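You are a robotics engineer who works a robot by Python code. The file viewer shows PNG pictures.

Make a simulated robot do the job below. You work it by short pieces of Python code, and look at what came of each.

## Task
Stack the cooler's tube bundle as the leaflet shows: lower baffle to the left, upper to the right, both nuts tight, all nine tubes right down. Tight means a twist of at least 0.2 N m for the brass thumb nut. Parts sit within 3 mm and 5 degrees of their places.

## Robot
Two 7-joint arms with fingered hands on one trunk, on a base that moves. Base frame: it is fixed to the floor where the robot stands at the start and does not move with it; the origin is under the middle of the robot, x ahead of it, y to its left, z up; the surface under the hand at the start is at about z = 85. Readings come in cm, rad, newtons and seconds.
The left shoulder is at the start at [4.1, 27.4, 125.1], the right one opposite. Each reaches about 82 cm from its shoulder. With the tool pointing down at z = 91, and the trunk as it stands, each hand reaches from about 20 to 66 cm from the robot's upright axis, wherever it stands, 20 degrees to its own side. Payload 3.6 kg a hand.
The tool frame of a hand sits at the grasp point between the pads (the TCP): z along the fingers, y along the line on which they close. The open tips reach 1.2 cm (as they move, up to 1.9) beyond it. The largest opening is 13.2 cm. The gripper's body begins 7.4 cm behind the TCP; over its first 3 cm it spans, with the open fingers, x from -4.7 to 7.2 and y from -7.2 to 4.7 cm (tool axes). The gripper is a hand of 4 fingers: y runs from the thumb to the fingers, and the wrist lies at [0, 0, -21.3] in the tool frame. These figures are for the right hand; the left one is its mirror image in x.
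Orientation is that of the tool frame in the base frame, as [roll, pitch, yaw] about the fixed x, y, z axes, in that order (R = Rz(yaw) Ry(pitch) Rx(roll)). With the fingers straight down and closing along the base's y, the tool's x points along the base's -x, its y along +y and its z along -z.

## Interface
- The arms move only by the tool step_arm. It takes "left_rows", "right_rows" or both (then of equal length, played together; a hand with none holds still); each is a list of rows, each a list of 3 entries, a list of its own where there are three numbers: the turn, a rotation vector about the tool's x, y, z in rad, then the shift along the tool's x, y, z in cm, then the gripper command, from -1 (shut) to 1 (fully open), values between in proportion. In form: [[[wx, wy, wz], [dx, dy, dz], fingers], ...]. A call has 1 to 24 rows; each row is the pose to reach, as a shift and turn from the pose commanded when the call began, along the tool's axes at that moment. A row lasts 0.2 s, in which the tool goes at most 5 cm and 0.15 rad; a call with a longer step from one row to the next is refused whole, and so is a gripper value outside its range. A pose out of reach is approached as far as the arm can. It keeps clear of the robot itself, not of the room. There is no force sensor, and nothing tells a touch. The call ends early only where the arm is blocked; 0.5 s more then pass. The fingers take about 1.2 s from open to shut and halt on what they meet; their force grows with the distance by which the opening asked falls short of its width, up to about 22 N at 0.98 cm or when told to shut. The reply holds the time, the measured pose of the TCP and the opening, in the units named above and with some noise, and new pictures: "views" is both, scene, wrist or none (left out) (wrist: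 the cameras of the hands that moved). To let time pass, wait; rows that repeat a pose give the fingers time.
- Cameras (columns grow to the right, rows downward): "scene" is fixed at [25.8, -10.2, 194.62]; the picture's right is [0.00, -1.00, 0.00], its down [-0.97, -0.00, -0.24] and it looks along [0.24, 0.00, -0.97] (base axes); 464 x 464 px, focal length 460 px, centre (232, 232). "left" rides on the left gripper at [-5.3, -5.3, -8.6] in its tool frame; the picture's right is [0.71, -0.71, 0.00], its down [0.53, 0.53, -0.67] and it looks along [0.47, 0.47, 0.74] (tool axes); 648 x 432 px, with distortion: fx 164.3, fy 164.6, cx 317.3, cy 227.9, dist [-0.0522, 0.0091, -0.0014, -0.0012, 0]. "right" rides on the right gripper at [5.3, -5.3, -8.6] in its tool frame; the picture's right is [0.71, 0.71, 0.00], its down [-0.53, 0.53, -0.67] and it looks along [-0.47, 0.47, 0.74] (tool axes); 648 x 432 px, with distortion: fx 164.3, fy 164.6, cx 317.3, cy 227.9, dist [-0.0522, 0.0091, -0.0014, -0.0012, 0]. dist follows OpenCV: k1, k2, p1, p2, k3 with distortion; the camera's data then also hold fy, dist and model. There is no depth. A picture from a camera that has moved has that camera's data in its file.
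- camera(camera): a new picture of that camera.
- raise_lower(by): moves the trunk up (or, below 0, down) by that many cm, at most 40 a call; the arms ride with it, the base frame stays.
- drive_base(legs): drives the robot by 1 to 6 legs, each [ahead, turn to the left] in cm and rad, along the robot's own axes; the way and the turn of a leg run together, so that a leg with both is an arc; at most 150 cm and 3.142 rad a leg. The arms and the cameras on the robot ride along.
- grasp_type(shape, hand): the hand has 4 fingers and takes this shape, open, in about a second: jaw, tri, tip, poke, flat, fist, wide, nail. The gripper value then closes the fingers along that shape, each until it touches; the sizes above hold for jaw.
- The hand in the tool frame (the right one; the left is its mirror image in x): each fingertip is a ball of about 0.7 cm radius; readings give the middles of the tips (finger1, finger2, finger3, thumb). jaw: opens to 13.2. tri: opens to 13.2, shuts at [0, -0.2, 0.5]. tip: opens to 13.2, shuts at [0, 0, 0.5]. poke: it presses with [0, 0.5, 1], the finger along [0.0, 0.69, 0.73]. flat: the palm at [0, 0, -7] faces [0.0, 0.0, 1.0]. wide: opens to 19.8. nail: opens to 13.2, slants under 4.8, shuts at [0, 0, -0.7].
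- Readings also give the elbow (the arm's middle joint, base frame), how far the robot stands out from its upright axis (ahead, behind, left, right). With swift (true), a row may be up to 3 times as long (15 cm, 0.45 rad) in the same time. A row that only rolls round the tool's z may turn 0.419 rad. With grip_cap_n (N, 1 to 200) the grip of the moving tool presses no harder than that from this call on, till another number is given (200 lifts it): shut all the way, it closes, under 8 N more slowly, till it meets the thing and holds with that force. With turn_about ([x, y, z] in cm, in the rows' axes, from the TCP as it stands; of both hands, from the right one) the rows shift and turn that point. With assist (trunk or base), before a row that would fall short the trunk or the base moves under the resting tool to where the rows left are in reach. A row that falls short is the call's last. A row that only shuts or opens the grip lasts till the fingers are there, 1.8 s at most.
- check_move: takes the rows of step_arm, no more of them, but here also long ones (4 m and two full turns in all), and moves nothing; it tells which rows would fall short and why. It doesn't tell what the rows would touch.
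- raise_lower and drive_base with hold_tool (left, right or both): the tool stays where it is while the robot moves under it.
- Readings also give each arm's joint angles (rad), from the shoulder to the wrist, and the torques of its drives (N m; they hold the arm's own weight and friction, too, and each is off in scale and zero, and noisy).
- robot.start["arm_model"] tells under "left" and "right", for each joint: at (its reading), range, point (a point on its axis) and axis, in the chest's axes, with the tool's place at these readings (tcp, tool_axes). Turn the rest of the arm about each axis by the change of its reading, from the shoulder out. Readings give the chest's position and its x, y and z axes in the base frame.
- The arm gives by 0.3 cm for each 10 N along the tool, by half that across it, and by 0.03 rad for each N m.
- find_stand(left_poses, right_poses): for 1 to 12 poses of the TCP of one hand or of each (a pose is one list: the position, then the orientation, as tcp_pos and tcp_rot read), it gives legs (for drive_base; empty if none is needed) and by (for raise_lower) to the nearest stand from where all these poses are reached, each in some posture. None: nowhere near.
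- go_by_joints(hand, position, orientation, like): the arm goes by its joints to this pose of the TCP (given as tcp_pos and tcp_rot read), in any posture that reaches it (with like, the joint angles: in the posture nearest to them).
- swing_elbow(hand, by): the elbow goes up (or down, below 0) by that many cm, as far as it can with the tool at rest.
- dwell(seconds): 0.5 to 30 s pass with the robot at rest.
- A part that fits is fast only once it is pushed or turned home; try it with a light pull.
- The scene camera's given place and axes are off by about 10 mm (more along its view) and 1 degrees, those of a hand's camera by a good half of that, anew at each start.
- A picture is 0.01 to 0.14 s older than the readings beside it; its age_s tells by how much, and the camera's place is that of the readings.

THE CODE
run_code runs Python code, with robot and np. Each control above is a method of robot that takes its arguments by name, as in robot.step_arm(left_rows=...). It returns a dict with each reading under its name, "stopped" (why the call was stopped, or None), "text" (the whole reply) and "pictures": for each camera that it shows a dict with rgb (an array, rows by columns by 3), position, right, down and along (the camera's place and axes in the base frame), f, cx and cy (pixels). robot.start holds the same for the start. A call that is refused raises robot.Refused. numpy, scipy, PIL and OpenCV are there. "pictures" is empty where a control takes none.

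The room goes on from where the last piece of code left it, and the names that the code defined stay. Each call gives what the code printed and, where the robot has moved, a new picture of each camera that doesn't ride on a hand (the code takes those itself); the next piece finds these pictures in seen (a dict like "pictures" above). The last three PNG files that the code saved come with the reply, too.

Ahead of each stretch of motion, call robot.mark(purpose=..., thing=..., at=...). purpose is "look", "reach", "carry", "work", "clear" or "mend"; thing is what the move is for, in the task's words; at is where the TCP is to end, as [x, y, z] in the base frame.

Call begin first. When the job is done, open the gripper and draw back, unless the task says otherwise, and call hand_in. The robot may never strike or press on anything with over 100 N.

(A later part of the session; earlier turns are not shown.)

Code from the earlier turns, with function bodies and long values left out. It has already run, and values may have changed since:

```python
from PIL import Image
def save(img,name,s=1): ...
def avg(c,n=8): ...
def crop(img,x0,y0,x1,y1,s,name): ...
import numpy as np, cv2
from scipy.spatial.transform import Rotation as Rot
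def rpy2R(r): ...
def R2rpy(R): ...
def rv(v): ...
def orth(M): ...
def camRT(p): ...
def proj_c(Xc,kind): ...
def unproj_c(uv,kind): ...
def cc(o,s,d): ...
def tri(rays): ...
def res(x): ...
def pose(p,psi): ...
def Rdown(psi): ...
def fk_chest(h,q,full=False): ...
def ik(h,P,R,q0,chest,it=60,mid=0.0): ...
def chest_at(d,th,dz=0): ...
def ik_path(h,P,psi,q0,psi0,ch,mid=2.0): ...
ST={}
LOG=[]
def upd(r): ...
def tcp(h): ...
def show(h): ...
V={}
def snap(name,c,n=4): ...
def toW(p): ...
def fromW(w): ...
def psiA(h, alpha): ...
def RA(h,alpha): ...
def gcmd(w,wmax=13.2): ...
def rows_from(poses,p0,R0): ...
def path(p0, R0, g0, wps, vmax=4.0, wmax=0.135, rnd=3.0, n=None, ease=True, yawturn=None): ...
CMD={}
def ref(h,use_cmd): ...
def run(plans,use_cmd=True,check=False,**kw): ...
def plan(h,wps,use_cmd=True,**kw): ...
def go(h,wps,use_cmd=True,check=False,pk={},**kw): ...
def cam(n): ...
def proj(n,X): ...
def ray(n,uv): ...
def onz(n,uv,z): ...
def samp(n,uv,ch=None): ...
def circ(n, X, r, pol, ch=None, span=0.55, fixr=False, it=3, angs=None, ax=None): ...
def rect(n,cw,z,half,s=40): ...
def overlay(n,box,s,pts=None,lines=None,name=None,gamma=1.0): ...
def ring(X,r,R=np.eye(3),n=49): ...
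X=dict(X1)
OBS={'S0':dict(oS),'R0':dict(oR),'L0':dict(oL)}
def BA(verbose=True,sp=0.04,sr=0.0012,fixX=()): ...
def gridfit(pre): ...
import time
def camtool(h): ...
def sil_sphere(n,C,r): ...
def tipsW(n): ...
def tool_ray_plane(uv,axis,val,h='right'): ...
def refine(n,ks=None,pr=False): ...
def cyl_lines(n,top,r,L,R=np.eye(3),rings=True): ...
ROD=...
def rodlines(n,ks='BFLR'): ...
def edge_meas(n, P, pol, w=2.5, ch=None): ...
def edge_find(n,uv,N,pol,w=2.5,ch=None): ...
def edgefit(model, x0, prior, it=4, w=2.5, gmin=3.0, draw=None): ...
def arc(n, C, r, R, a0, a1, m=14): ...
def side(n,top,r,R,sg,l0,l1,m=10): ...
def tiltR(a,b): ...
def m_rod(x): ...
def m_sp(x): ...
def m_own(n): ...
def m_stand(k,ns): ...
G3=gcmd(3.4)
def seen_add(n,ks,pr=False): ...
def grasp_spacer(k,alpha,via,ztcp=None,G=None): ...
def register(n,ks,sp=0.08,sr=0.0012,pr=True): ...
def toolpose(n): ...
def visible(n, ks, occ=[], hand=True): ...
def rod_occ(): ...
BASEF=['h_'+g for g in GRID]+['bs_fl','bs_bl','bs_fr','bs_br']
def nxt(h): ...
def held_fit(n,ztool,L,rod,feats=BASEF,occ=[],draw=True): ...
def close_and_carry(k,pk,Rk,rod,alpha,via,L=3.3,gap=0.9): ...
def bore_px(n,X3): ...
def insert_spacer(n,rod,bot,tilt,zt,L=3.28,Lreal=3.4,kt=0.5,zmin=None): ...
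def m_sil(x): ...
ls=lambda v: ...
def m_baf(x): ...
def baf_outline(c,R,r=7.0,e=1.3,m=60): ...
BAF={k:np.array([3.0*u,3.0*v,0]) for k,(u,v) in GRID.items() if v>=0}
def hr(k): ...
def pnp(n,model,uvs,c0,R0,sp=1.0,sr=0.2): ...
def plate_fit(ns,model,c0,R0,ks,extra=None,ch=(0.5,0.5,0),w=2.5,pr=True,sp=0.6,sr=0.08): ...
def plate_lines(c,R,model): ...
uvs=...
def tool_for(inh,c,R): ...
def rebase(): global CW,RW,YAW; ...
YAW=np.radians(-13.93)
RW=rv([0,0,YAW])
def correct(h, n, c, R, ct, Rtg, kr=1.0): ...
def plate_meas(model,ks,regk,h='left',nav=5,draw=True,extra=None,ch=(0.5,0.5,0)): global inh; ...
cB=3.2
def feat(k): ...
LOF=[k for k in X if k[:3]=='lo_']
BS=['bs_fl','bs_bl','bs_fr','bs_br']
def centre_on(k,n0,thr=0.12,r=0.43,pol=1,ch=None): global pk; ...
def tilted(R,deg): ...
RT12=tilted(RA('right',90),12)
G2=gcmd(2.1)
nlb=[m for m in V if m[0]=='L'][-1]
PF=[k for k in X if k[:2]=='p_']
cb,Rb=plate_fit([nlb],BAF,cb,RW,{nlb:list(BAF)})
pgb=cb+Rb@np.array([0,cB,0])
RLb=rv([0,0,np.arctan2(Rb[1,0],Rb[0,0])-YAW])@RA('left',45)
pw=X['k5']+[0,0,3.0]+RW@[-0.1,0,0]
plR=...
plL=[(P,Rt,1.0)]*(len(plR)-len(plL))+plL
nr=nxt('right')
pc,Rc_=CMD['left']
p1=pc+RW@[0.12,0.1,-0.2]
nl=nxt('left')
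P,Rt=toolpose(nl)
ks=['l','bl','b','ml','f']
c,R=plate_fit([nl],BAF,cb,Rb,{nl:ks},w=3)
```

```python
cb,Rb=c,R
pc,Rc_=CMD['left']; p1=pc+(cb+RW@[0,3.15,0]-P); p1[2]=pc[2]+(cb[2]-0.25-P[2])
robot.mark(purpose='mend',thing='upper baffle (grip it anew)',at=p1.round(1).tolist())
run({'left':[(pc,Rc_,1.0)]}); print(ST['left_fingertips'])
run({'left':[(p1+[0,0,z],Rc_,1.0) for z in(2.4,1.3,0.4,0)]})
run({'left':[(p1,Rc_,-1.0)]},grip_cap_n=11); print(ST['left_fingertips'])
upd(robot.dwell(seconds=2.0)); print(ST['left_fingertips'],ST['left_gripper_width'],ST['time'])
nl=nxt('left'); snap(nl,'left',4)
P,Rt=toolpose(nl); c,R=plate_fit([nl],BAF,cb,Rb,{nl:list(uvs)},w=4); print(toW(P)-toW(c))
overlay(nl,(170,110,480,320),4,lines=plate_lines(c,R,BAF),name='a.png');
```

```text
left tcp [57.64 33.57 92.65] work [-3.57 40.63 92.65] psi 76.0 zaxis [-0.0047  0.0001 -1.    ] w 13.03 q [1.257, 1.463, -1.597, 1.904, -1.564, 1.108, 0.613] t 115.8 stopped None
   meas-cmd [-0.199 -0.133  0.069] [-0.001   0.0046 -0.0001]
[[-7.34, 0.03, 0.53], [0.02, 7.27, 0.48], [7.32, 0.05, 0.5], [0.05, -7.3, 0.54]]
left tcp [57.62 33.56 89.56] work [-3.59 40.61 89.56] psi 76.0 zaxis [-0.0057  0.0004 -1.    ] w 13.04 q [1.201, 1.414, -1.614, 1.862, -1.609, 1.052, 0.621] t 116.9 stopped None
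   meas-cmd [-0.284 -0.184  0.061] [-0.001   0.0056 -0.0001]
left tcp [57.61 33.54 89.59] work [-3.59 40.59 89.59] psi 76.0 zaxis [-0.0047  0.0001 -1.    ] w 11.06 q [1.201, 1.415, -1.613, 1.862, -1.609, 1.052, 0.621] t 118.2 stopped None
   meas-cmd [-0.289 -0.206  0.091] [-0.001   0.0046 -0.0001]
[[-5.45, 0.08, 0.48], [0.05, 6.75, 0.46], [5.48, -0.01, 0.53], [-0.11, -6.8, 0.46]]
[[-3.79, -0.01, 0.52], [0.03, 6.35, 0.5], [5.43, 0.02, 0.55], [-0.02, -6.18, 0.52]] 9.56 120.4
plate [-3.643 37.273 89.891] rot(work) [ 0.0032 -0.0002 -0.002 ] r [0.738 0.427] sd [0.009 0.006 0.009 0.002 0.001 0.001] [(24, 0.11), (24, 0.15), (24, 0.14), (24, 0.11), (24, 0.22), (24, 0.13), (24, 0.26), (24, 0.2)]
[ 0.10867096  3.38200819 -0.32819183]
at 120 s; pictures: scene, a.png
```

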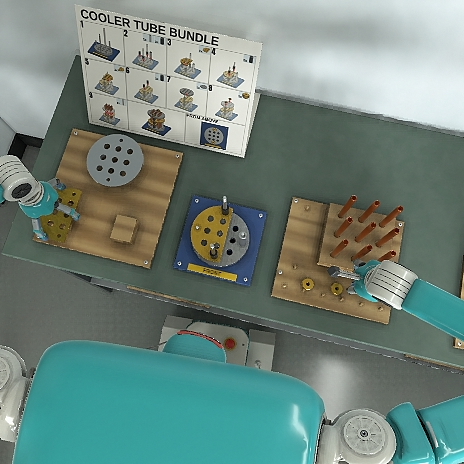

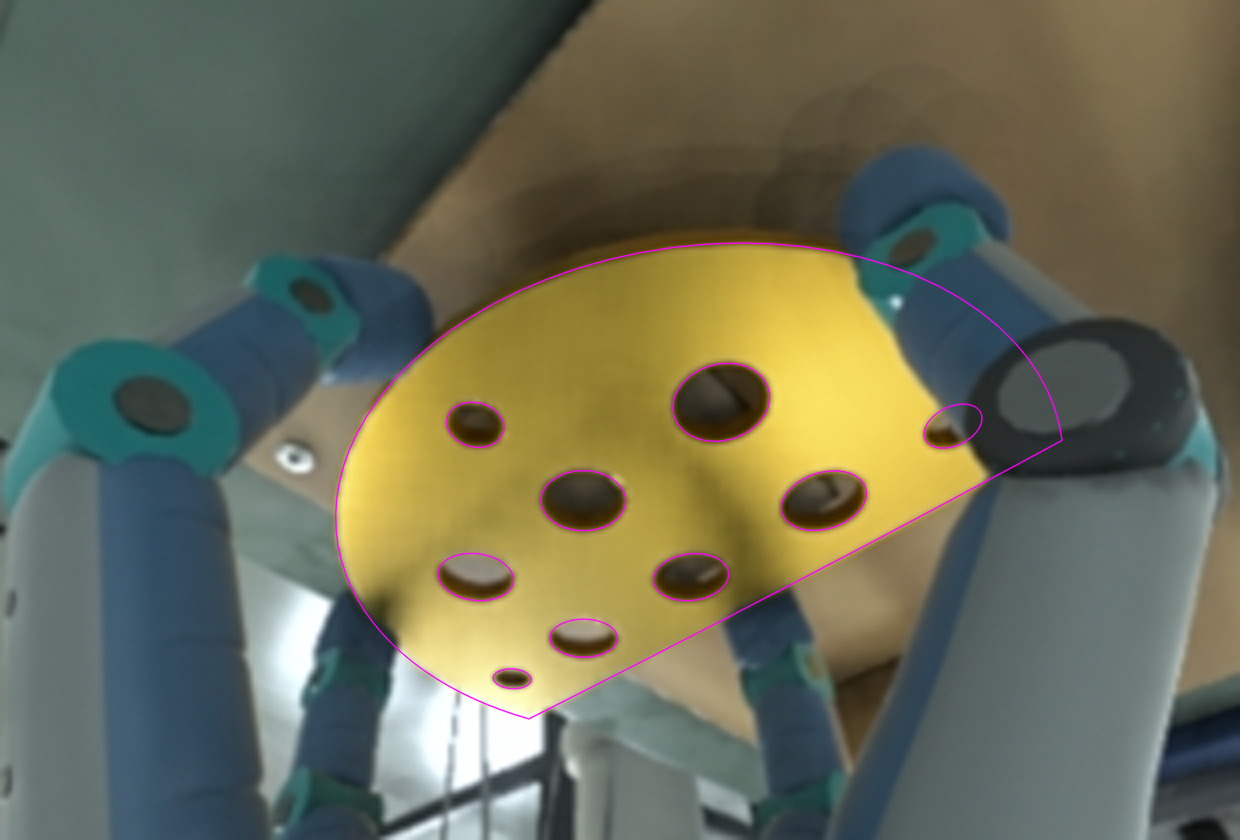

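```python
inh=(Rt.T@(c-P),Rt.T@R)
pc,Rc_=CMD['left']
robot.mark(purpose='carry',thing='upper baffle onto the rods, to the right',at=fromW([0,-3.4,95.7]).round(1).tolist())
run({'left':[(pc+[0,0,z],Rc_,-1) for z in(0.3,1.0,2.0,3.0)]}); print(ST['left_fingertips'])
nl,c,R=plate_meas(BAF,list(uvs),['p_fl','p_ml','p_mm','p_bl','p_bm'],nav=3)
```

```text
left tcp [57.61 33.66 92.6 ] work [-3.62 40.71 92.6 ] psi 76.0 zaxis [-0.0042  0.0021 -1.    ] w 9.48 q [1.244, 1.459, -1.583, 1.901, -1.569, 1.115, 0.613] t 121.7 stopped None
   meas-cmd [-0.318 -0.09   0.101] [ 0.001   0.0046 -0.0001]
[[-3.74, -0.01, 0.49], [0.04, 6.3, 0.61], [5.56, -0.01, 0.51], [-0.02, -6.18, 0.52]]
L49 reg 3 med 0.08 max 0.13 [-0.    -0.     0.     0.022  0.043  0.004]
plate [-3.579 37.158 92.971] rot(work) [ 0.0114 -0.002   0.001 ] r [0.743 0.429] sd [0.009 0.006 0.01  0.002 0.001 0.001] [(24, 0.2), (24, 0.15), (24, 0.15), (24, 0.12), (24, 0.18), (20, 0.26), (24, 0.2), (24, 0.26)]
   in-hand change [ 0.006 -0.08  -0.071] [ 0.0063 -0.0023  0.0019] tool [-3.48 40.62 92.72]
at 122 s; pictures: scene, a.png
```

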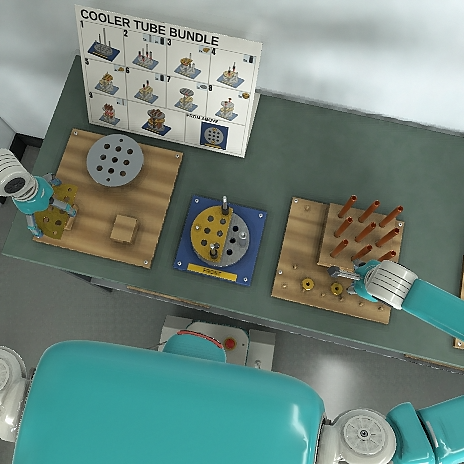

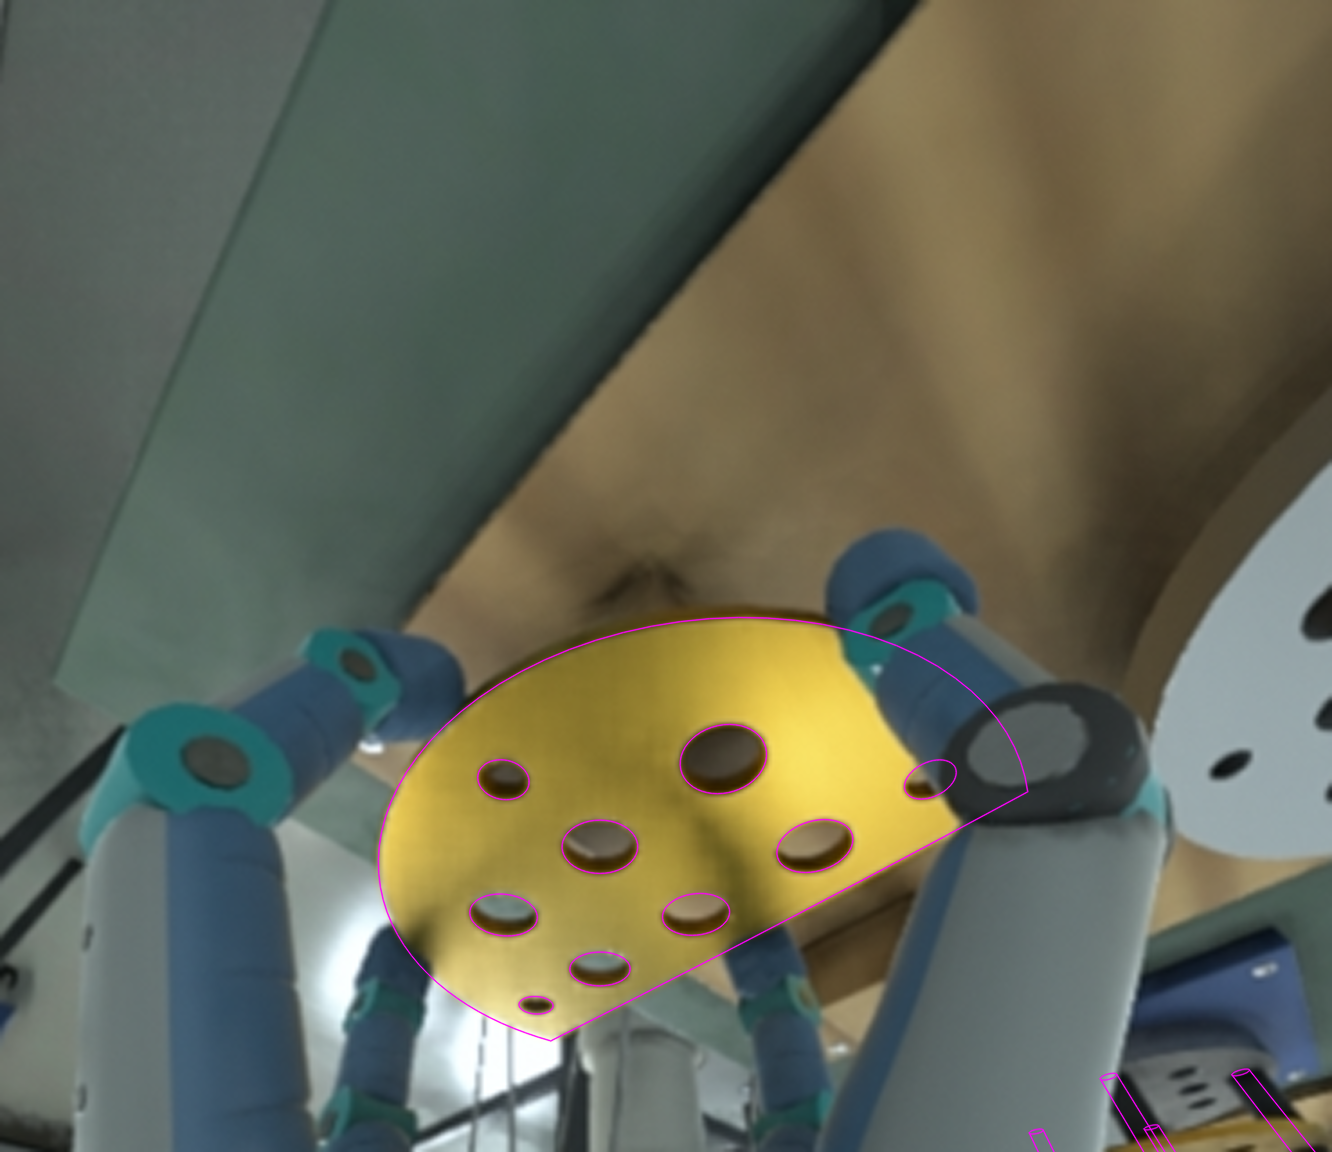

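```python
R180=RW@rv([0,0,np.pi])
pt,Rt_=tool_for(inh,fromW([0,0,103.7]),R180)
P,Rt=toolpose(nl); CMD['left']=(P,Rt)
def Rturn(f): return rv([0,0,-np.pi*f])@rv([0,0,np.pi])@Rt_
wp=[(fromW([-3,35,100]),Rturn(0.2),-1),(fromW([-2,19,105.8]),Rturn(0.55),-1),(fromW([-0.3,1,106]),Rturn(0.92),-1),(pt+[0,0,2.0],Rt_,-1),(pt,Rt_,-1,1.5)]
pl=plan('left',wp,vmax=3.5,wmax=0.147,rnd=2); print(len(pl))
run({'left':list(pl)},check=True)
run({'left':pl}); print(ST['left_fingertips'])
nl=nxt('left'); snap(nl,'left',6)
P,Rt=toolpose(nl); c,R=plate_fit([nl],BAF,P+Rt@inh[0],Rt@inh[1],{nl:list(uvs)})
overlay(nl,(40,0,620,340),2.3,{k:X[k] for k in BASEF+LOF+['rs_fl','rs_bl','n1','n2','ls_fr','ls_br']},lines=plate_lines(c,R,BAF)+rodlines(nl),name='a.png');
```

```text
24
left hand would fall short: row 23, 24 (row 23: the arm would meet the robot's body; short by 0.2 cm and 1.134 rad; another posture of the arm reaches the last pose; with assist the robot looks for a place from which the rows are in reach)
left fingertips at the last pose, as now bent (base frame): [[49.5, -13.6, 102.6], [56.5, -11.5, 102.6], [51.7, -4.6, 102.7], [44.4, -8.5, 102.6]]
left tcp [ 50.41 -10.15 103.08] work [ -0.06  -3.55 103.08] psi -104.1 zaxis [ 0.0108  0.0076 -0.9999] w 9.41 q [1.655, 0.346, -1.374, 1.538, -1.496, 1.482, -1.709] t 127.0 stopped None
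   meas-cmd [ 0.04  -0.087 -0.33 ] [-0.0016 -0.002  -0.0012]
[[-3.74, -0.01, 0.49], [0.02, 6.17, 0.63], [5.56, -0.01, 0.51], [-0.02, -6.18, 0.52]]
plate [ -0.096   0.011 103.33 ] rot(work) [ 0.0156  0.0031 -3.1408] r [0.737 0.43 ] sd [0.011 0.007 0.01  0.002 0.002 0.001] [(24, 0.14), (17, 0.37), (24, 0.16), (16, 0.22), (24, 0.11), (23, 0.23), (24, 0.49), (24, 0.22)]
at 127 s; pictures: scene, a.png
```

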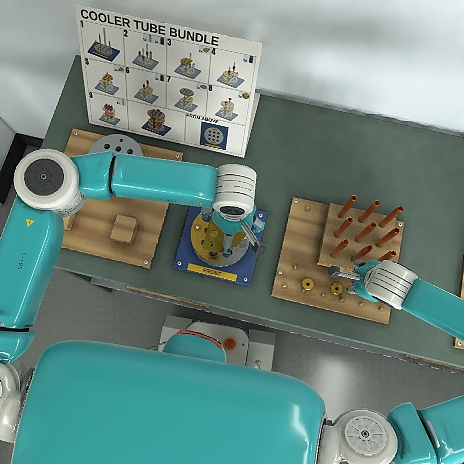

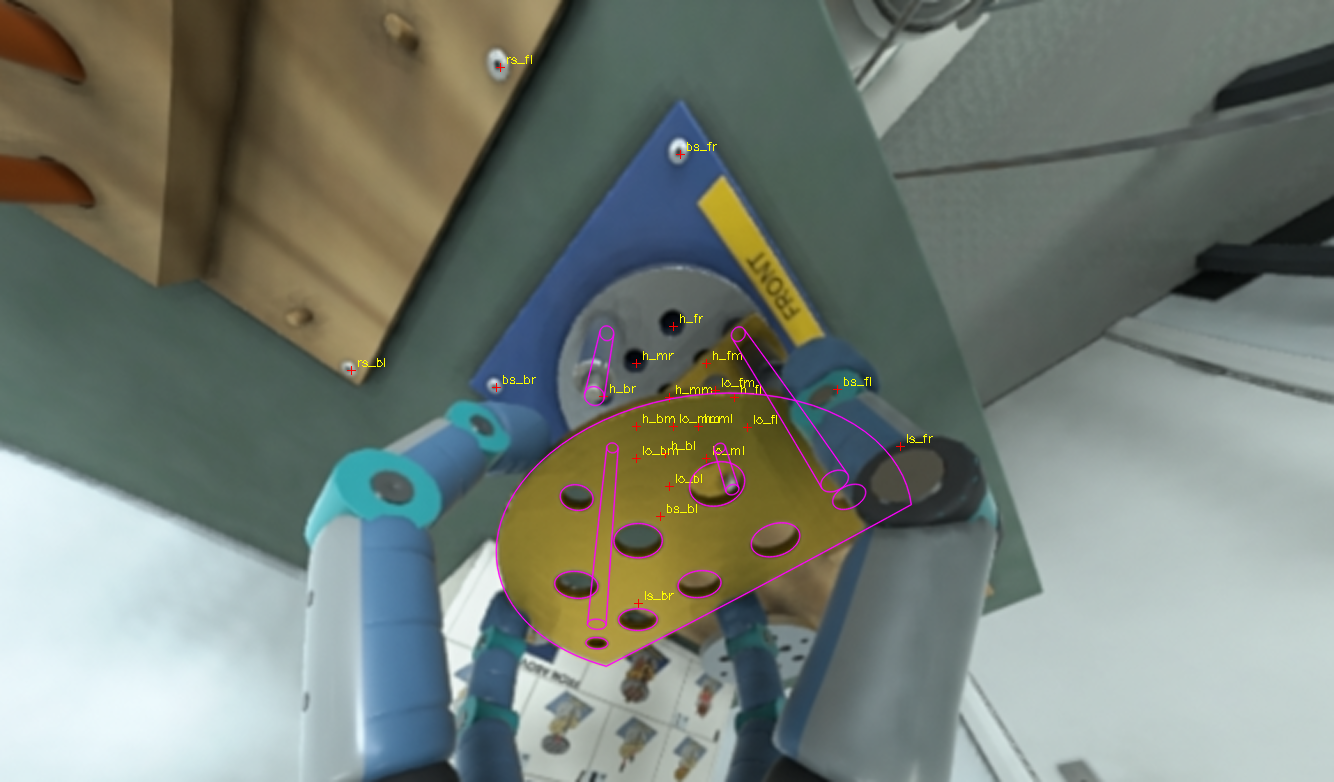

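```python
REGU=['bs_fr','bs_br','h_fr','h_mr','rs_fl','rs_bl']
register(nl,REGU); print({k:(proj(nl,X[k])[0]-OBS[nl][k]).round(2) for k in OBS[nl]})
P,Rt=toolpose(nl); c,R=plate_fit([nl],BAF,P+Rt@inh[0],Rt@inh[1],{nl:list(uvs)},ch=(.7,.7,-.6))
c,R=plate_fit([nl],BAF,c,R,{nl:list(uvs)})
print('tilt',(RW.T@Rot.from_matrix(R@R180.T).as_rotvec()).round(4))
for k in 'bfl': print(k,toW(c+R@(BAF[k]-[0,0,0.5])).round(3))
inh=(Rt.T@(c-P),Rt.T@R)
```

```text
L50 reg 6 med 0.18 max 0.29 [ 0.     0.    -0.     0.053  0.11   0.033]
{'bs_fr': array([0.02, 0.07]), 'bs_br': array([0.17, 0.04]), 'h_fr': array([-0.1 ,  0.21]), 'h_mr': array([-0.09,  0.04]), 'rs_fl': array([-0.02, -0.19]), 'rs_bl': array([ 0.28, -0.07])}
plate [ -0.068   0.13  103.364] rot(work) [ 0.0143  0.0044 -3.1411] r [0.736 0.428] sd [0.011 0.007 0.01  0.002 0.002 0.001] [(24, 0.15), (17, 0.4), (24, 0.15), (23, 0.29), (24, 0.11), (24, 0.26), (24, 0.48), (24, 0.26)]
plate [ -0.07    0.13  103.364] rot(work) [ 0.0151  0.0037 -3.141 ] r [0.737 0.43 ] sd [0.011 0.007 0.01  0.002 0.002 0.001] [(24, 0.14), (17, 0.37), (24, 0.16), (16, 0.22), (24, 0.11), (23, 0.23), (24, 0.49), (24, 0.22)]
tilt [ 0.0023 -0.0096  0.0005]
b [ -5.464   0.128 102.813]
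f [  5.335   0.134 102.916]
l [ -0.062  -5.269 102.852]
at 127 s; pictures: none, as the robot has not moved
```

```python
p1,R1=correct('left',nl,c,R,np.r_[fromW([0,0.01,0])[:2],c[2]],R180,kr=0.8)
run({'left':[(p1+[0,0,-z],R1,-1) for z in(0.05,0.15,0.4,0.65,0.9,1.1)]}); print(ST['left_fingertips'],ST['left_joint torques'])
nl,c,R=plate_meas(BAF,[k for k in uvs if k!='f'],REGU,draw=False)
print('tilt',(RW.T@Rot.from_matrix(R@R180.T).as_rotvec()).round(4))
overlay(nl,(250,170,460,310),6,name='a.png',gamma=0.8);
```

```text
left tcp [ 50.47 -10.22 102.05] work [  0.01  -3.6  102.05] psi -104.1 zaxis [ 0.0016  0.013  -0.9999] w 9.41 q [1.639, 0.335, -1.384, 1.522, -1.499, 1.473, -1.719] t 128.7 stopped None
   meas-cmd [ 0.049 -0.02  -0.266] [ 0.0033  0.0005 -0.0007]
[[-3.74, -0.01, 0.49], [0.02, 6.17, 0.63], [5.56, -0.01, 0.51], [-0.02, -6.18, 0.52]] [14.86, 5.07, 6.8, -1.32, -0.07, 0.51, -0.09]
L51 reg 6 med 0.09 max 0.39 [ 0.     0.     0.001 -0.005  0.143 -0.009]
plate [  0.013   0.047 102.429] rot(work) [-0.0044  0.0054 -3.1412] r [0.74  0.426] sd [0.011 0.008 0.011 0.002 0.002 0.002] [(24, 0.56), (19, 0.28), (24, 0.16), (16, 0.23), (24, 0.08), (21, 0.2), (24, 0.43)]
   in-hand change [-0.006 -0.014  0.006] [-0.0015  0.0009  0.0013] tool [ -0.04  -3.43 102.12]
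tilt [0.0035 0.0028 0.0004]
at 129 s; pictures: scene, a.png
```

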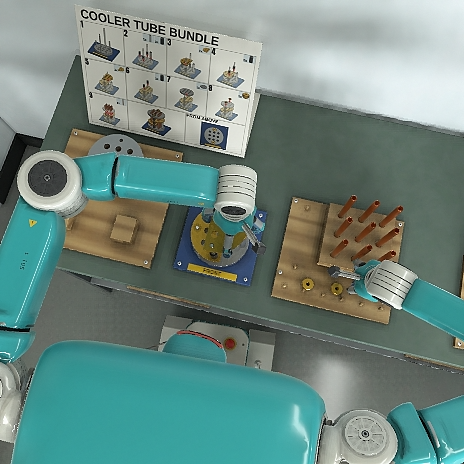

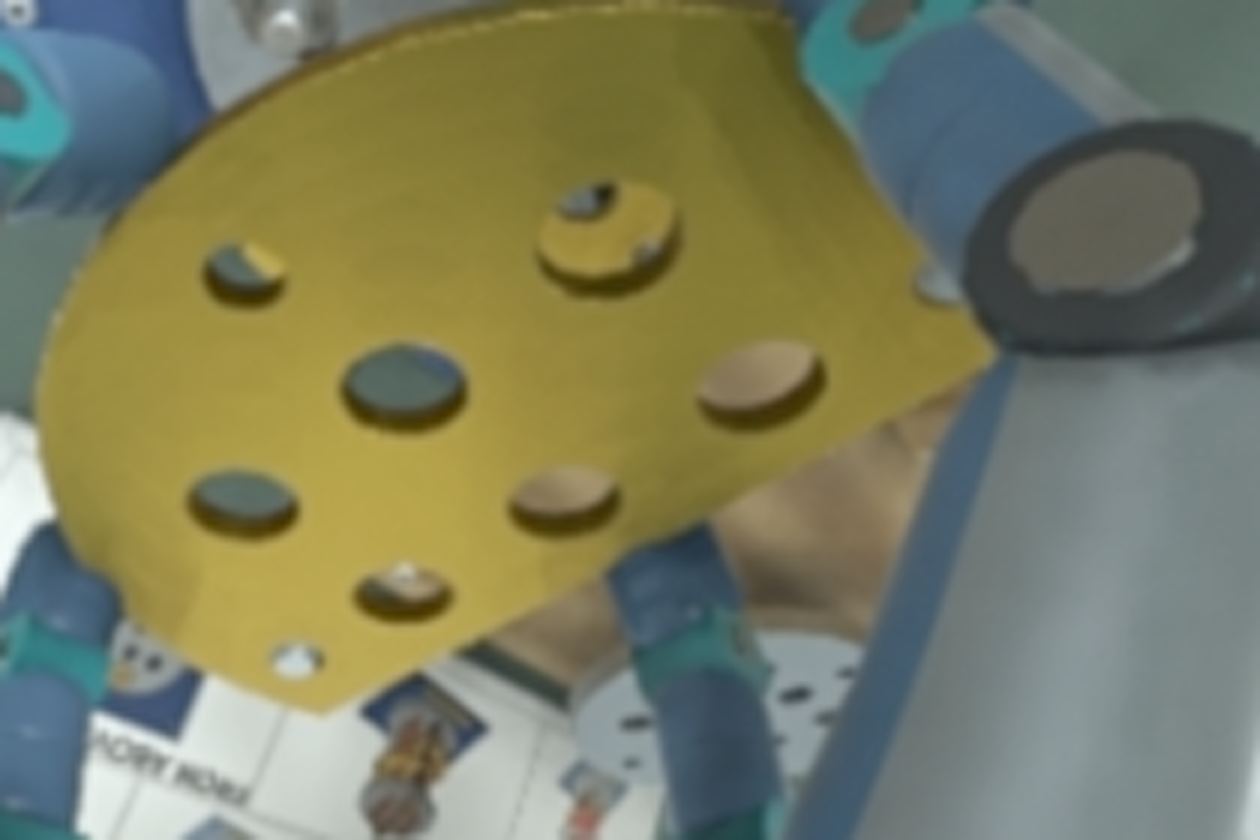

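```python
pc,Rc_=CMD['left']
go('left',[(pc+RW@[0,-0.02,-4.9],Rc_,-1)],pk=dict(vmax=0.8,rnd=2)); print(ST['left_fingertips'],ST['left_joint torques'])
nl,c,R=plate_meas(BAF,[k for k in uvs if k!='f'],['bs_fr','h_fr','rs_fl','rs_bl'])
print('tilt',(RW.T@Rot.from_matrix(R@R180.T).as_rotvec()).round(4))
```

```text
left tcp [ 50.33 -10.43  97.85] work [-0.07 -3.84 97.85] psi -104.2 zaxis [ 0.0079  0.0083 -0.9999] w 8.61 q [1.58, 0.3, -1.44, 1.503, -1.567, 1.414, -1.716] t 130.7 stopped None
   meas-cmd [-0.036 -0.237  0.434] [ 0.0003 -0.0067 -0.0027]
[[-2.4, -0.02, 0.16], [0.04, 6.0, 0.59], [4.58, 0.13, 0.39], [0.02, -5.94, 0.49]] [10.01, 3.97, 2.74, -1.45, -0.24, 0.33, -0.03]
L52 reg 4 med 0.08 max 0.37 [ 0.     0.001  0.    -0.055 -0.013 -0.01 ]
plate [-0.958 -1.404 99.311] rot(work) [-0.2367 -0.0174 -2.9555] r [0.749 0.541] sd [0.024 0.018 0.033 0.007 0.006 0.005] [(12, 0.59), (4, 0.5), (3, 0.41), (5, 0.39), (0, 0.0), (5, 1.23), (20, 0.67)]
   in-hand change [-0.905 -1.253  1.107] [-0.0137  0.1616  0.1779] tool [-0.11 -3.63 97.9 ]
tilt [-0.0117  0.1594  0.1768]
at 131 s; pictures: scene, a.png
```

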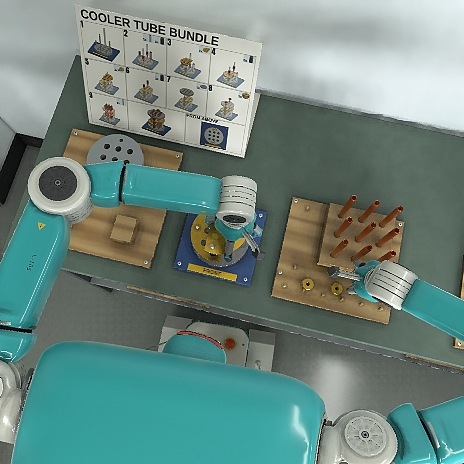

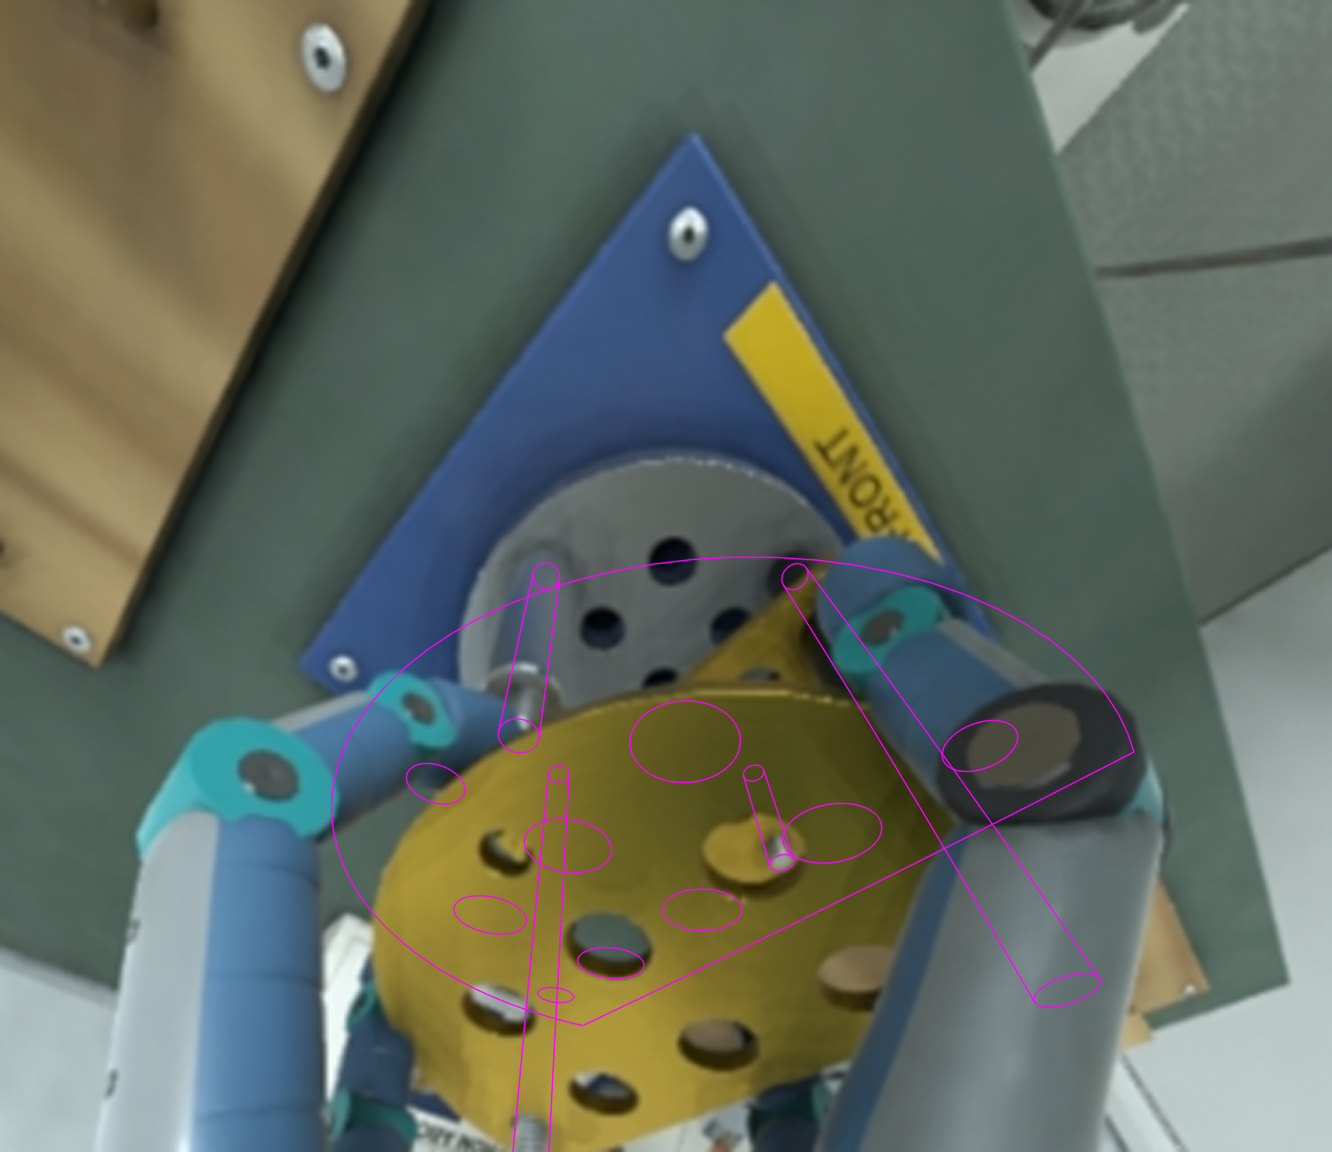

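```python
uv2=cc((150,0),3.6,dict(l=(507,851),bl=(753,854),ml=(610,946),fl=(499,1009),mm=(718,1043),fm=(603,1093)))
c,R=pnp(nl,BAF,uv2,fromW([0,0,100.5]),R180,sp=3,sr=0.3); print(toW(c))
c,R=plate_fit([nl],BAF,c,R,{nl:list(uv2)},ch=(.7,.7,-.6),w=2)
print('tilt',(RW.T@Rot.from_matrix(R@R180.T).as_rotvec()).round(4))
for k in 'bfl': print(k,toW(c+R@(BAF[k]-[0,0,0.25])).round(3))
overlay(nl,(180,130,520,380),4,lines=plate_lines(c,R,BAF)+rodlines(nl),name='a.png',gamma=0.8);
s_=snap('S3','scene',6); crop(s_['rgb'],170,170,290,290,8,'b.png')
```

```text
[  0.03277488  -0.04281804 101.11120473]
plate [  0.023  -0.066 101.191] rot(work) [-0.0026 -0.4187  3.1105] r [0.743 0.441] sd [0.013 0.008 0.01  0.002 0.002 0.002] [(20, 0.16), (14, 0.44), (24, 0.12), (24, 0.32), (24, 0.16), (24, 0.48)]
tilt [ 0.2676 -0.0017 -0.0031]
b [ -5.377   0.018 100.944]
f [  5.423  -0.018 100.957]
l [ 0.008 -5.208 99.522]
at 131 s; pictures: a.png, b.png
```

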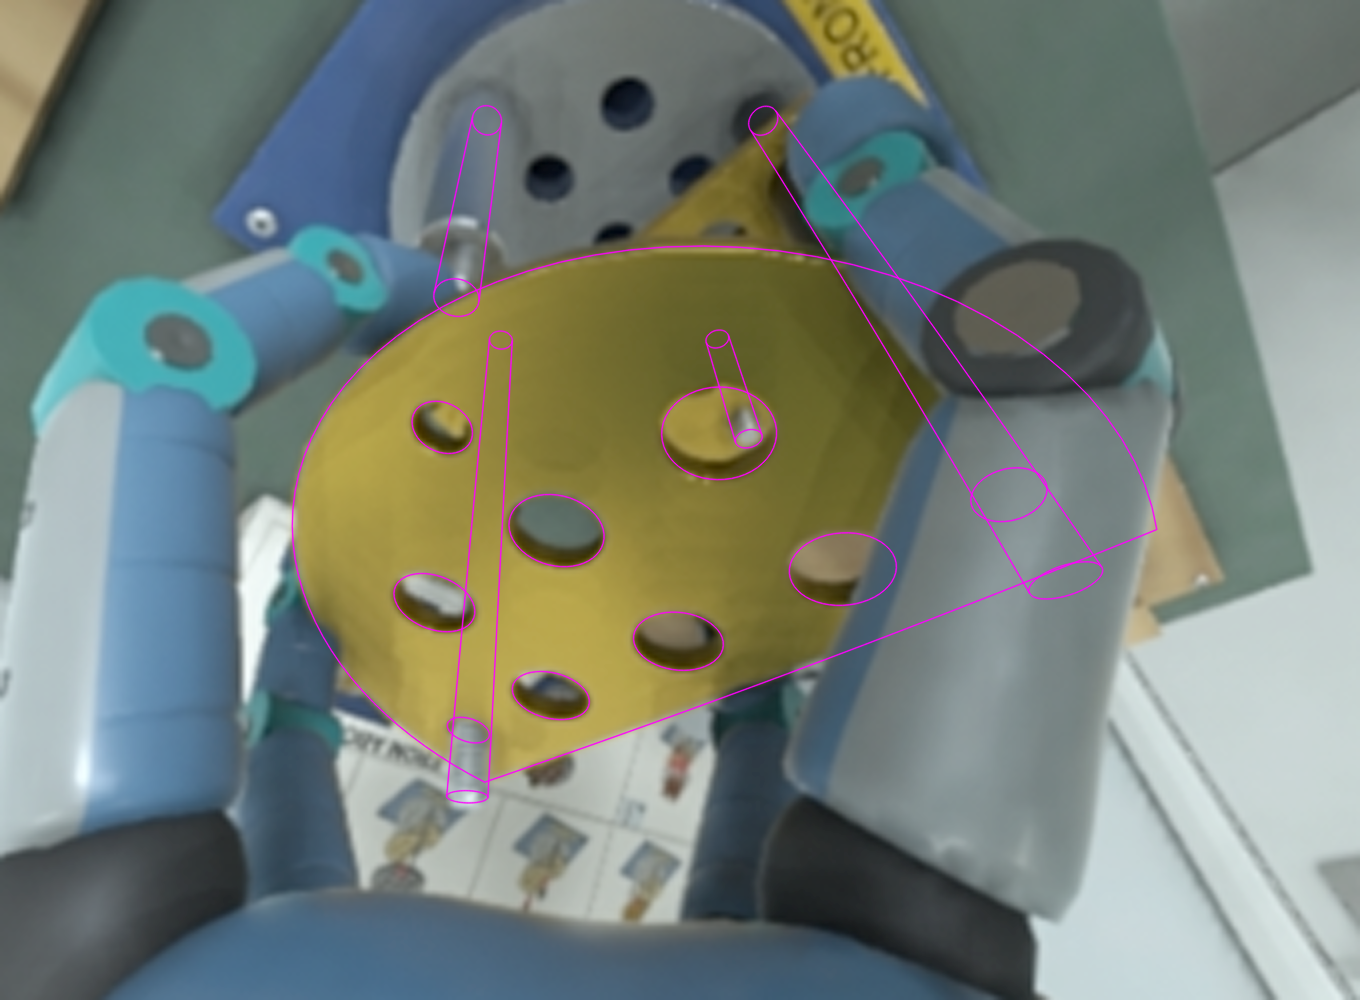

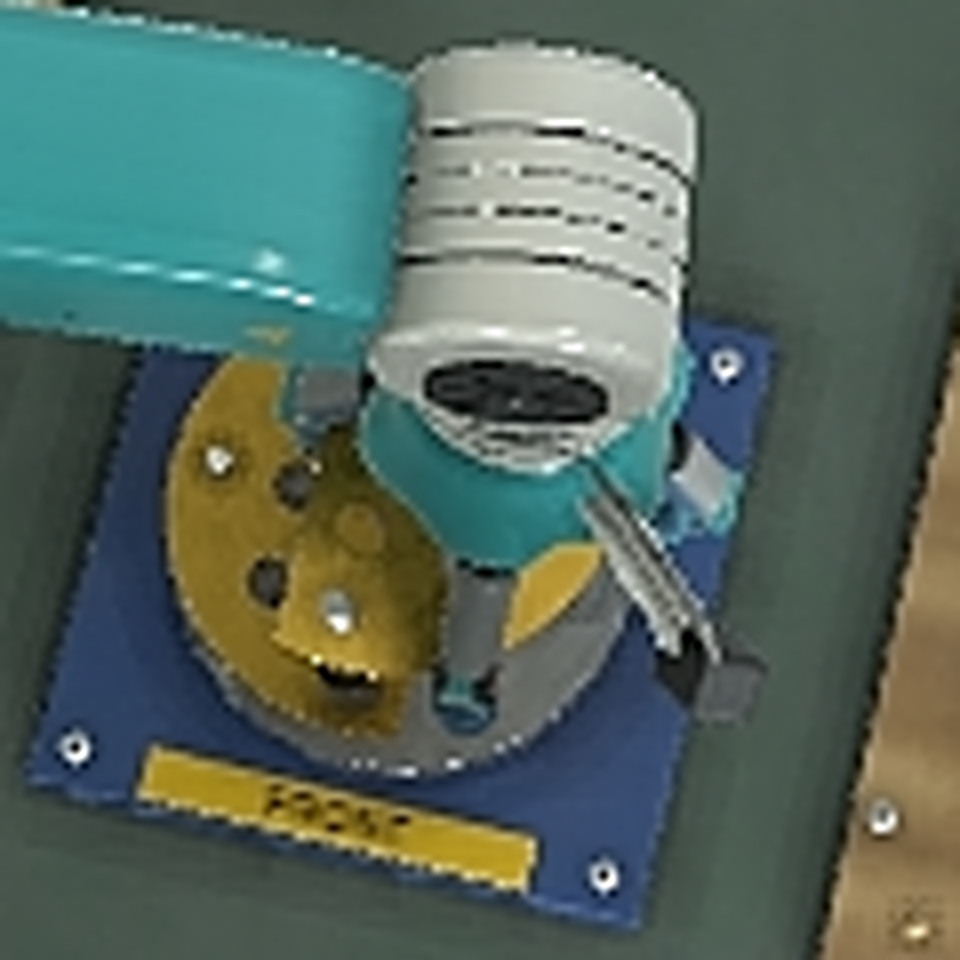

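```python
def rodstrip(n,k,z0=98.5,z1=103.2,s=120):
    c0=fromW([*ROD[k][:2],0]); d=cam(n)[1]-c0; d[2]=0; d/=np.linalg.norm(d); e=np.cross([0,0,1],d)
    zz=z1-(np.arange(int((z1-z0)*s))+.5)/s; xx=(np.arange(int(1.6*s))+.5)/s-0.8
    Z,XX=np.meshgrid(zz,xx,indexing='ij'); dep=np.sqrt(np.clip(0.16-XX**2,0,1))
    Pp=c0+XX[...,None]*e+dep[...,None]*d+Z[...,None]*np.array([0,0,1.])
    uv=proj(n,Pp.reshape(-1,3)).astype(np.float32)-.5
    im=cv2.remap(V[n]['rgb'],uv[:,0].reshape(Z.shape),uv[:,1].reshape(Z.shape),cv2.INTER_CUBIC); im=(255*(im/255.)**0.7).astype(np.uint8)
    for z in np.arange(99,103.1,0.5):
        y=int((z1-z)*s); cv2.line(im,(0,y),(14,y),(255,0,0),1); cv2.putText(im,'%.1f'%z,(0,y-2),0,0.35,(255,0,0),1)
    return im
for n_,f in(('R12',BASEF),('R39',BS+LOF),('R43',BS+LOF),('R21',BASEF),('R16',BASEF)): register(n_,visible(n_,f,rod_occ()))
Image.fromarray(np.hstack([rodstrip('R8','B'),rodstrip('R12','F'),rodstrip('R39','B'),rodstrip('R43','F'),rodstrip('L4','B'),rodstrip('R21','B'),rodstrip('R16','B')])).save('a.png')
print([ (l['time'],l['left_joint torques']) for l in LOG[-6:]])
```

```text
R12 reg 5 med 0.07 max 0.26 [-0.    -0.     0.001  0.117 -0.056  0.032]
R39 reg 5 med 0.06 max 0.19 [ 0.     0.001  0.     0.02  -0.05   0.041]
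R43 reg 5 med 0.07 max 0.17 [-0.     0.     0.001  0.129  0.007  0.009]
R21 reg 9 med 0.04 max 0.11 [ 0.    -0.    -0.001  0.097  0.042 -0.01 ]
no features
[(118.2, [10.89, 5.4, 5.85, -1.14, -0.1, 0.09, -0.13]), (120.4, [10.92, 5.17, 6.05, -0.42, 0.03, -0.06, -0.11]), (121.7, [11.57, 5.38, 7.0, -1.45, -0.03, 0.02, -0.15]), (127.0, [16.02, 4.24, 7.23, -1.71, -0.12, 0.11, -0.12]), (128.7, [14.86, 5.07, 6.8, -1.32, -0.07, 0.51, -0.09]), (130.7, [10.01, 3.97, 2.74, -1.45, -0.24, 0.33, -0.03])]
at 131 s; pictures: a.png
```

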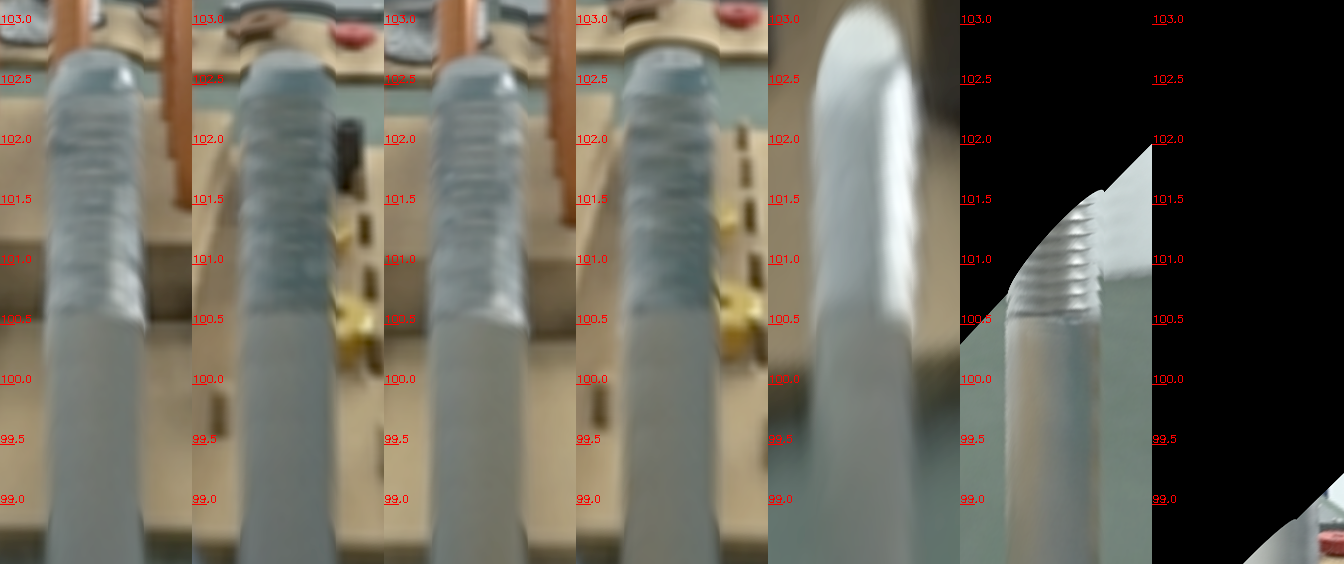

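```python
P,Rt=toolpose(nl); cJ,RJ=c,R
Rrel=RW.T@RA('left',45)          # tool axes in the plate's frame
Rg=RJ@Rrel; Pg=cJ+RJ@np.array([0,3.1,-0.28])
pc,Rc_=CMD['left']; off=pc-(P-[0,0,0.55])*1.0
print(toW(pc),toW(P),toW(Pg))
robot.mark(purpose='mend',thing='upper baffle (wedged on the rods; grip it anew)',at=Pg.round(1).tolist())
Rmid=rv(0.5*Rot.from_matrix(Rg@Rc_.T).as_rotvec())@Rc_
run({'left':[(pc+[0,0,0.4],Rc_,1.0),(pc+[0,0,0.7],Rc_,1.0),(pc+[0,0,0.9],Rc_,1.0),(pc+[0,0,1.0],Rc_,1.0)]}); print(ST['left_fingertips'])
nl=nxt('left'); snap(nl,'left',3); register(nl,['bs_fr','h_fr','rs_fl','rs_bl','bs_br'])
c,R=plate_fit([nl],BAF,cJ,RJ,{nl:list(uv2)},ch=(.7,.7,-.6),w=3); print('tilt',(RW.T@Rot.from_matrix(R@R180.T).as_rotvec()).round(4))
overlay(nl,(150,100,520,380),3.6,lines=plate_lines(c,R,BAF),name='a.png',gamma=0.8);
```

```text
[-0.03608206 -3.60053346 97.41647286] [-0.10650256 -3.62529875 97.89642684] [  0.01447238  -2.98151939 100.10166555]
left tcp [ 50.39 -10.13  98.1 ] work [-0.09 -3.53 98.1 ] psi -104.1 zaxis [ 0.0016  0.013  -0.9999] w 13.13 q [1.585, 0.304, -1.435, 1.503, -1.557, 1.422, -1.717] t 132.0 stopped None
   meas-cmd [-0.05   0.068 -0.316] [ 0.0033  0.0005 -0.0007]
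[[-7.05, -0.04, 0.63], [0.01, 7.6, 0.48], [7.39, 0.05, 0.55], [0.02, -7.5, 0.49]]
L53 reg 5 med 0.15 max 0.27 [ 0.     0.    -0.     0.067  0.153  0.072]
plate [  0.032  -0.032 101.151] rot(work) [-0.0077 -0.395   3.1144] r [0.744 0.444] sd [0.013 0.008 0.01  0.003 0.002 0.002] [(21, 0.19), (16, 0.5), (24, 0.18), (24, 0.16), (24, 0.12), (24, 0.49)]
tilt [ 0.2523 -0.0049 -0.0023]
at 132 s; pictures: scene, a.png
```

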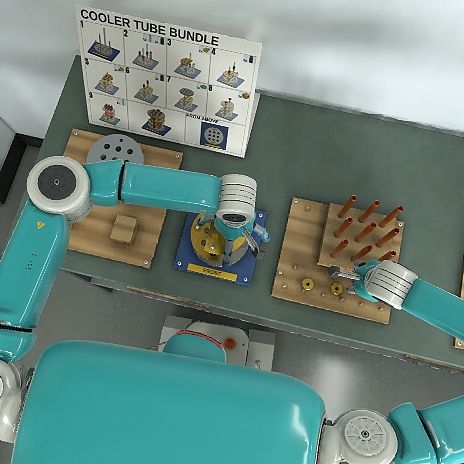

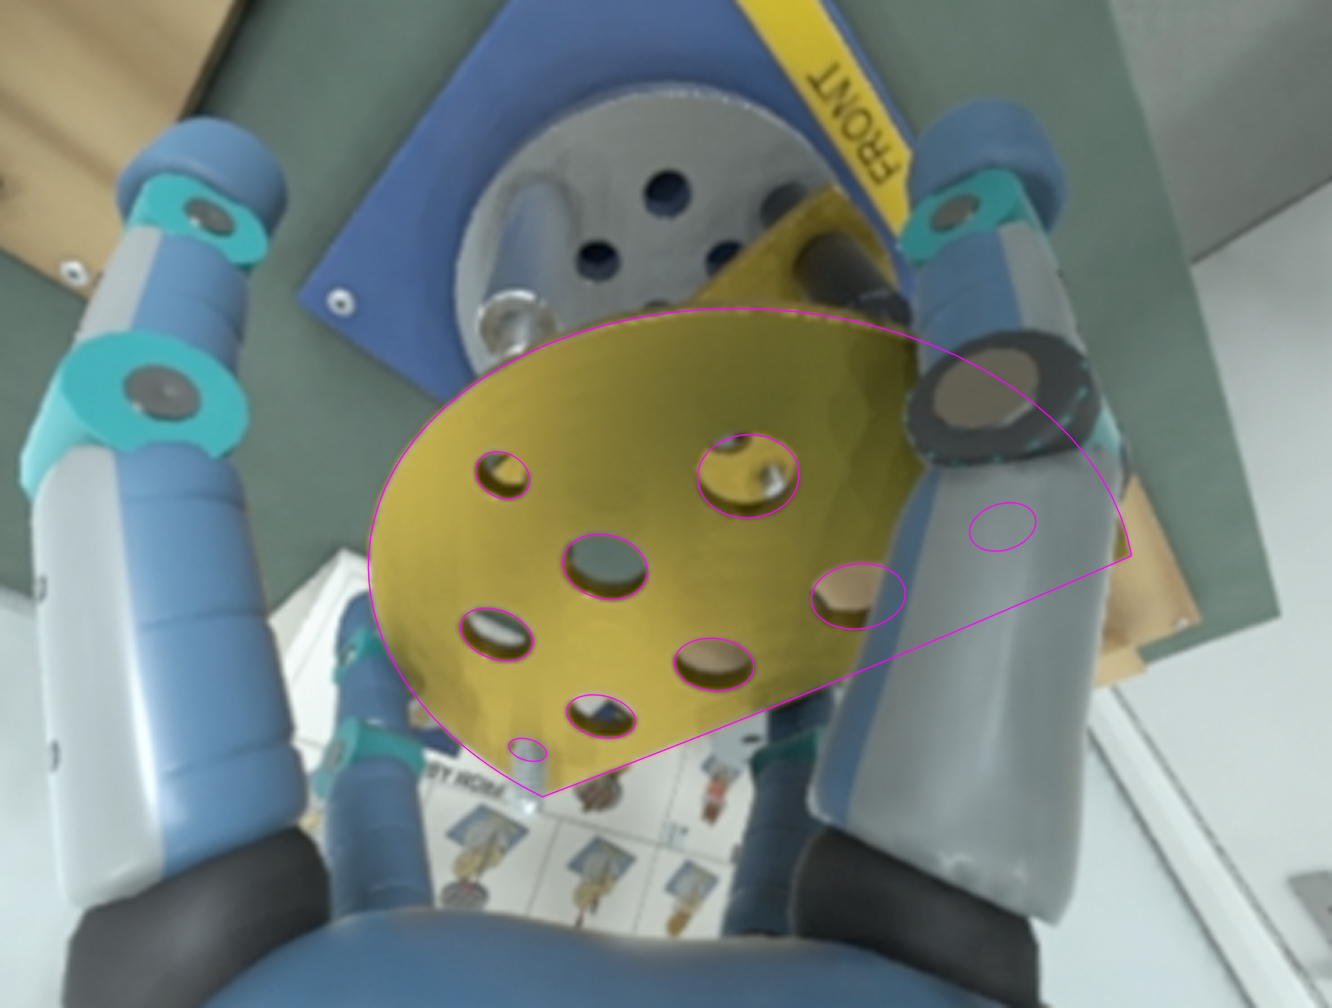

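```python
P,Rt=toolpose(nl); cJ,RJ=c,R; Rg=RJ@Rrel; Pg=cJ+RJ@np.array([0,3.05,-0.25]); CMD['left']=(P,Rt)
Rmid=rv(0.6*Rot.from_matrix(Rg@Rt.T).as_rotvec())@Rt
go('left',[(cJ+RJ@np.array([0,3.8,-0.8]),Rmid,1.0,2.0),(Pg,Rg,1.0,2.0)],pk=dict(rnd=2))
nl=nxt('left'); snap(nl,'left',3); register(nl,['bs_fr','h_fr','rs_fl','rs_bl','bs_br'])
c,R=plate_fit([nl],BAF,cJ,RJ,{nl:list(uv2)},ch=(.7,.7,-.6),w=3); P,Rt=toolpose(nl); print('hand in plate',(R.T@(P-c)).round(2),Rot.from_matrix(R.T@Rt@Rrel.T).as_rotvec().round(3))
overlay(nl,(150,100,520,380),3.6,lines=plate_lines(c,R,BAF),name='a.png',gamma=0.8);
```

```text
left tcp [ 50.63  -9.73 100.07] work [  0.05  -3.09 100.07] psi -104.1 zaxis [ 0.0622  0.2415 -0.9684] w 13.07 q [1.691, 0.18, -1.482, 1.356, -1.496, 1.616, -1.73] t 133.5 stopped None
   meas-cmd [ 0.022 -0.164 -0.077] [-0.0003  0.003  -0.0002]
no features
plate [  0.019  -0.299 101.142] rot(work) [-0.0055 -0.374   3.1188] r [0.74  0.432] sd [0.014 0.01  0.011 0.003 0.002 0.002] [(24, 0.17), (18, 0.41), (24, 0.1), (24, 0.1), (24, 0.11), (24, 0.42)]
hand in plate [ 0.05  2.95 -0.35] [-0.012 -0.001 -0.002]
at 133 s; pictures: scene, a.png
```

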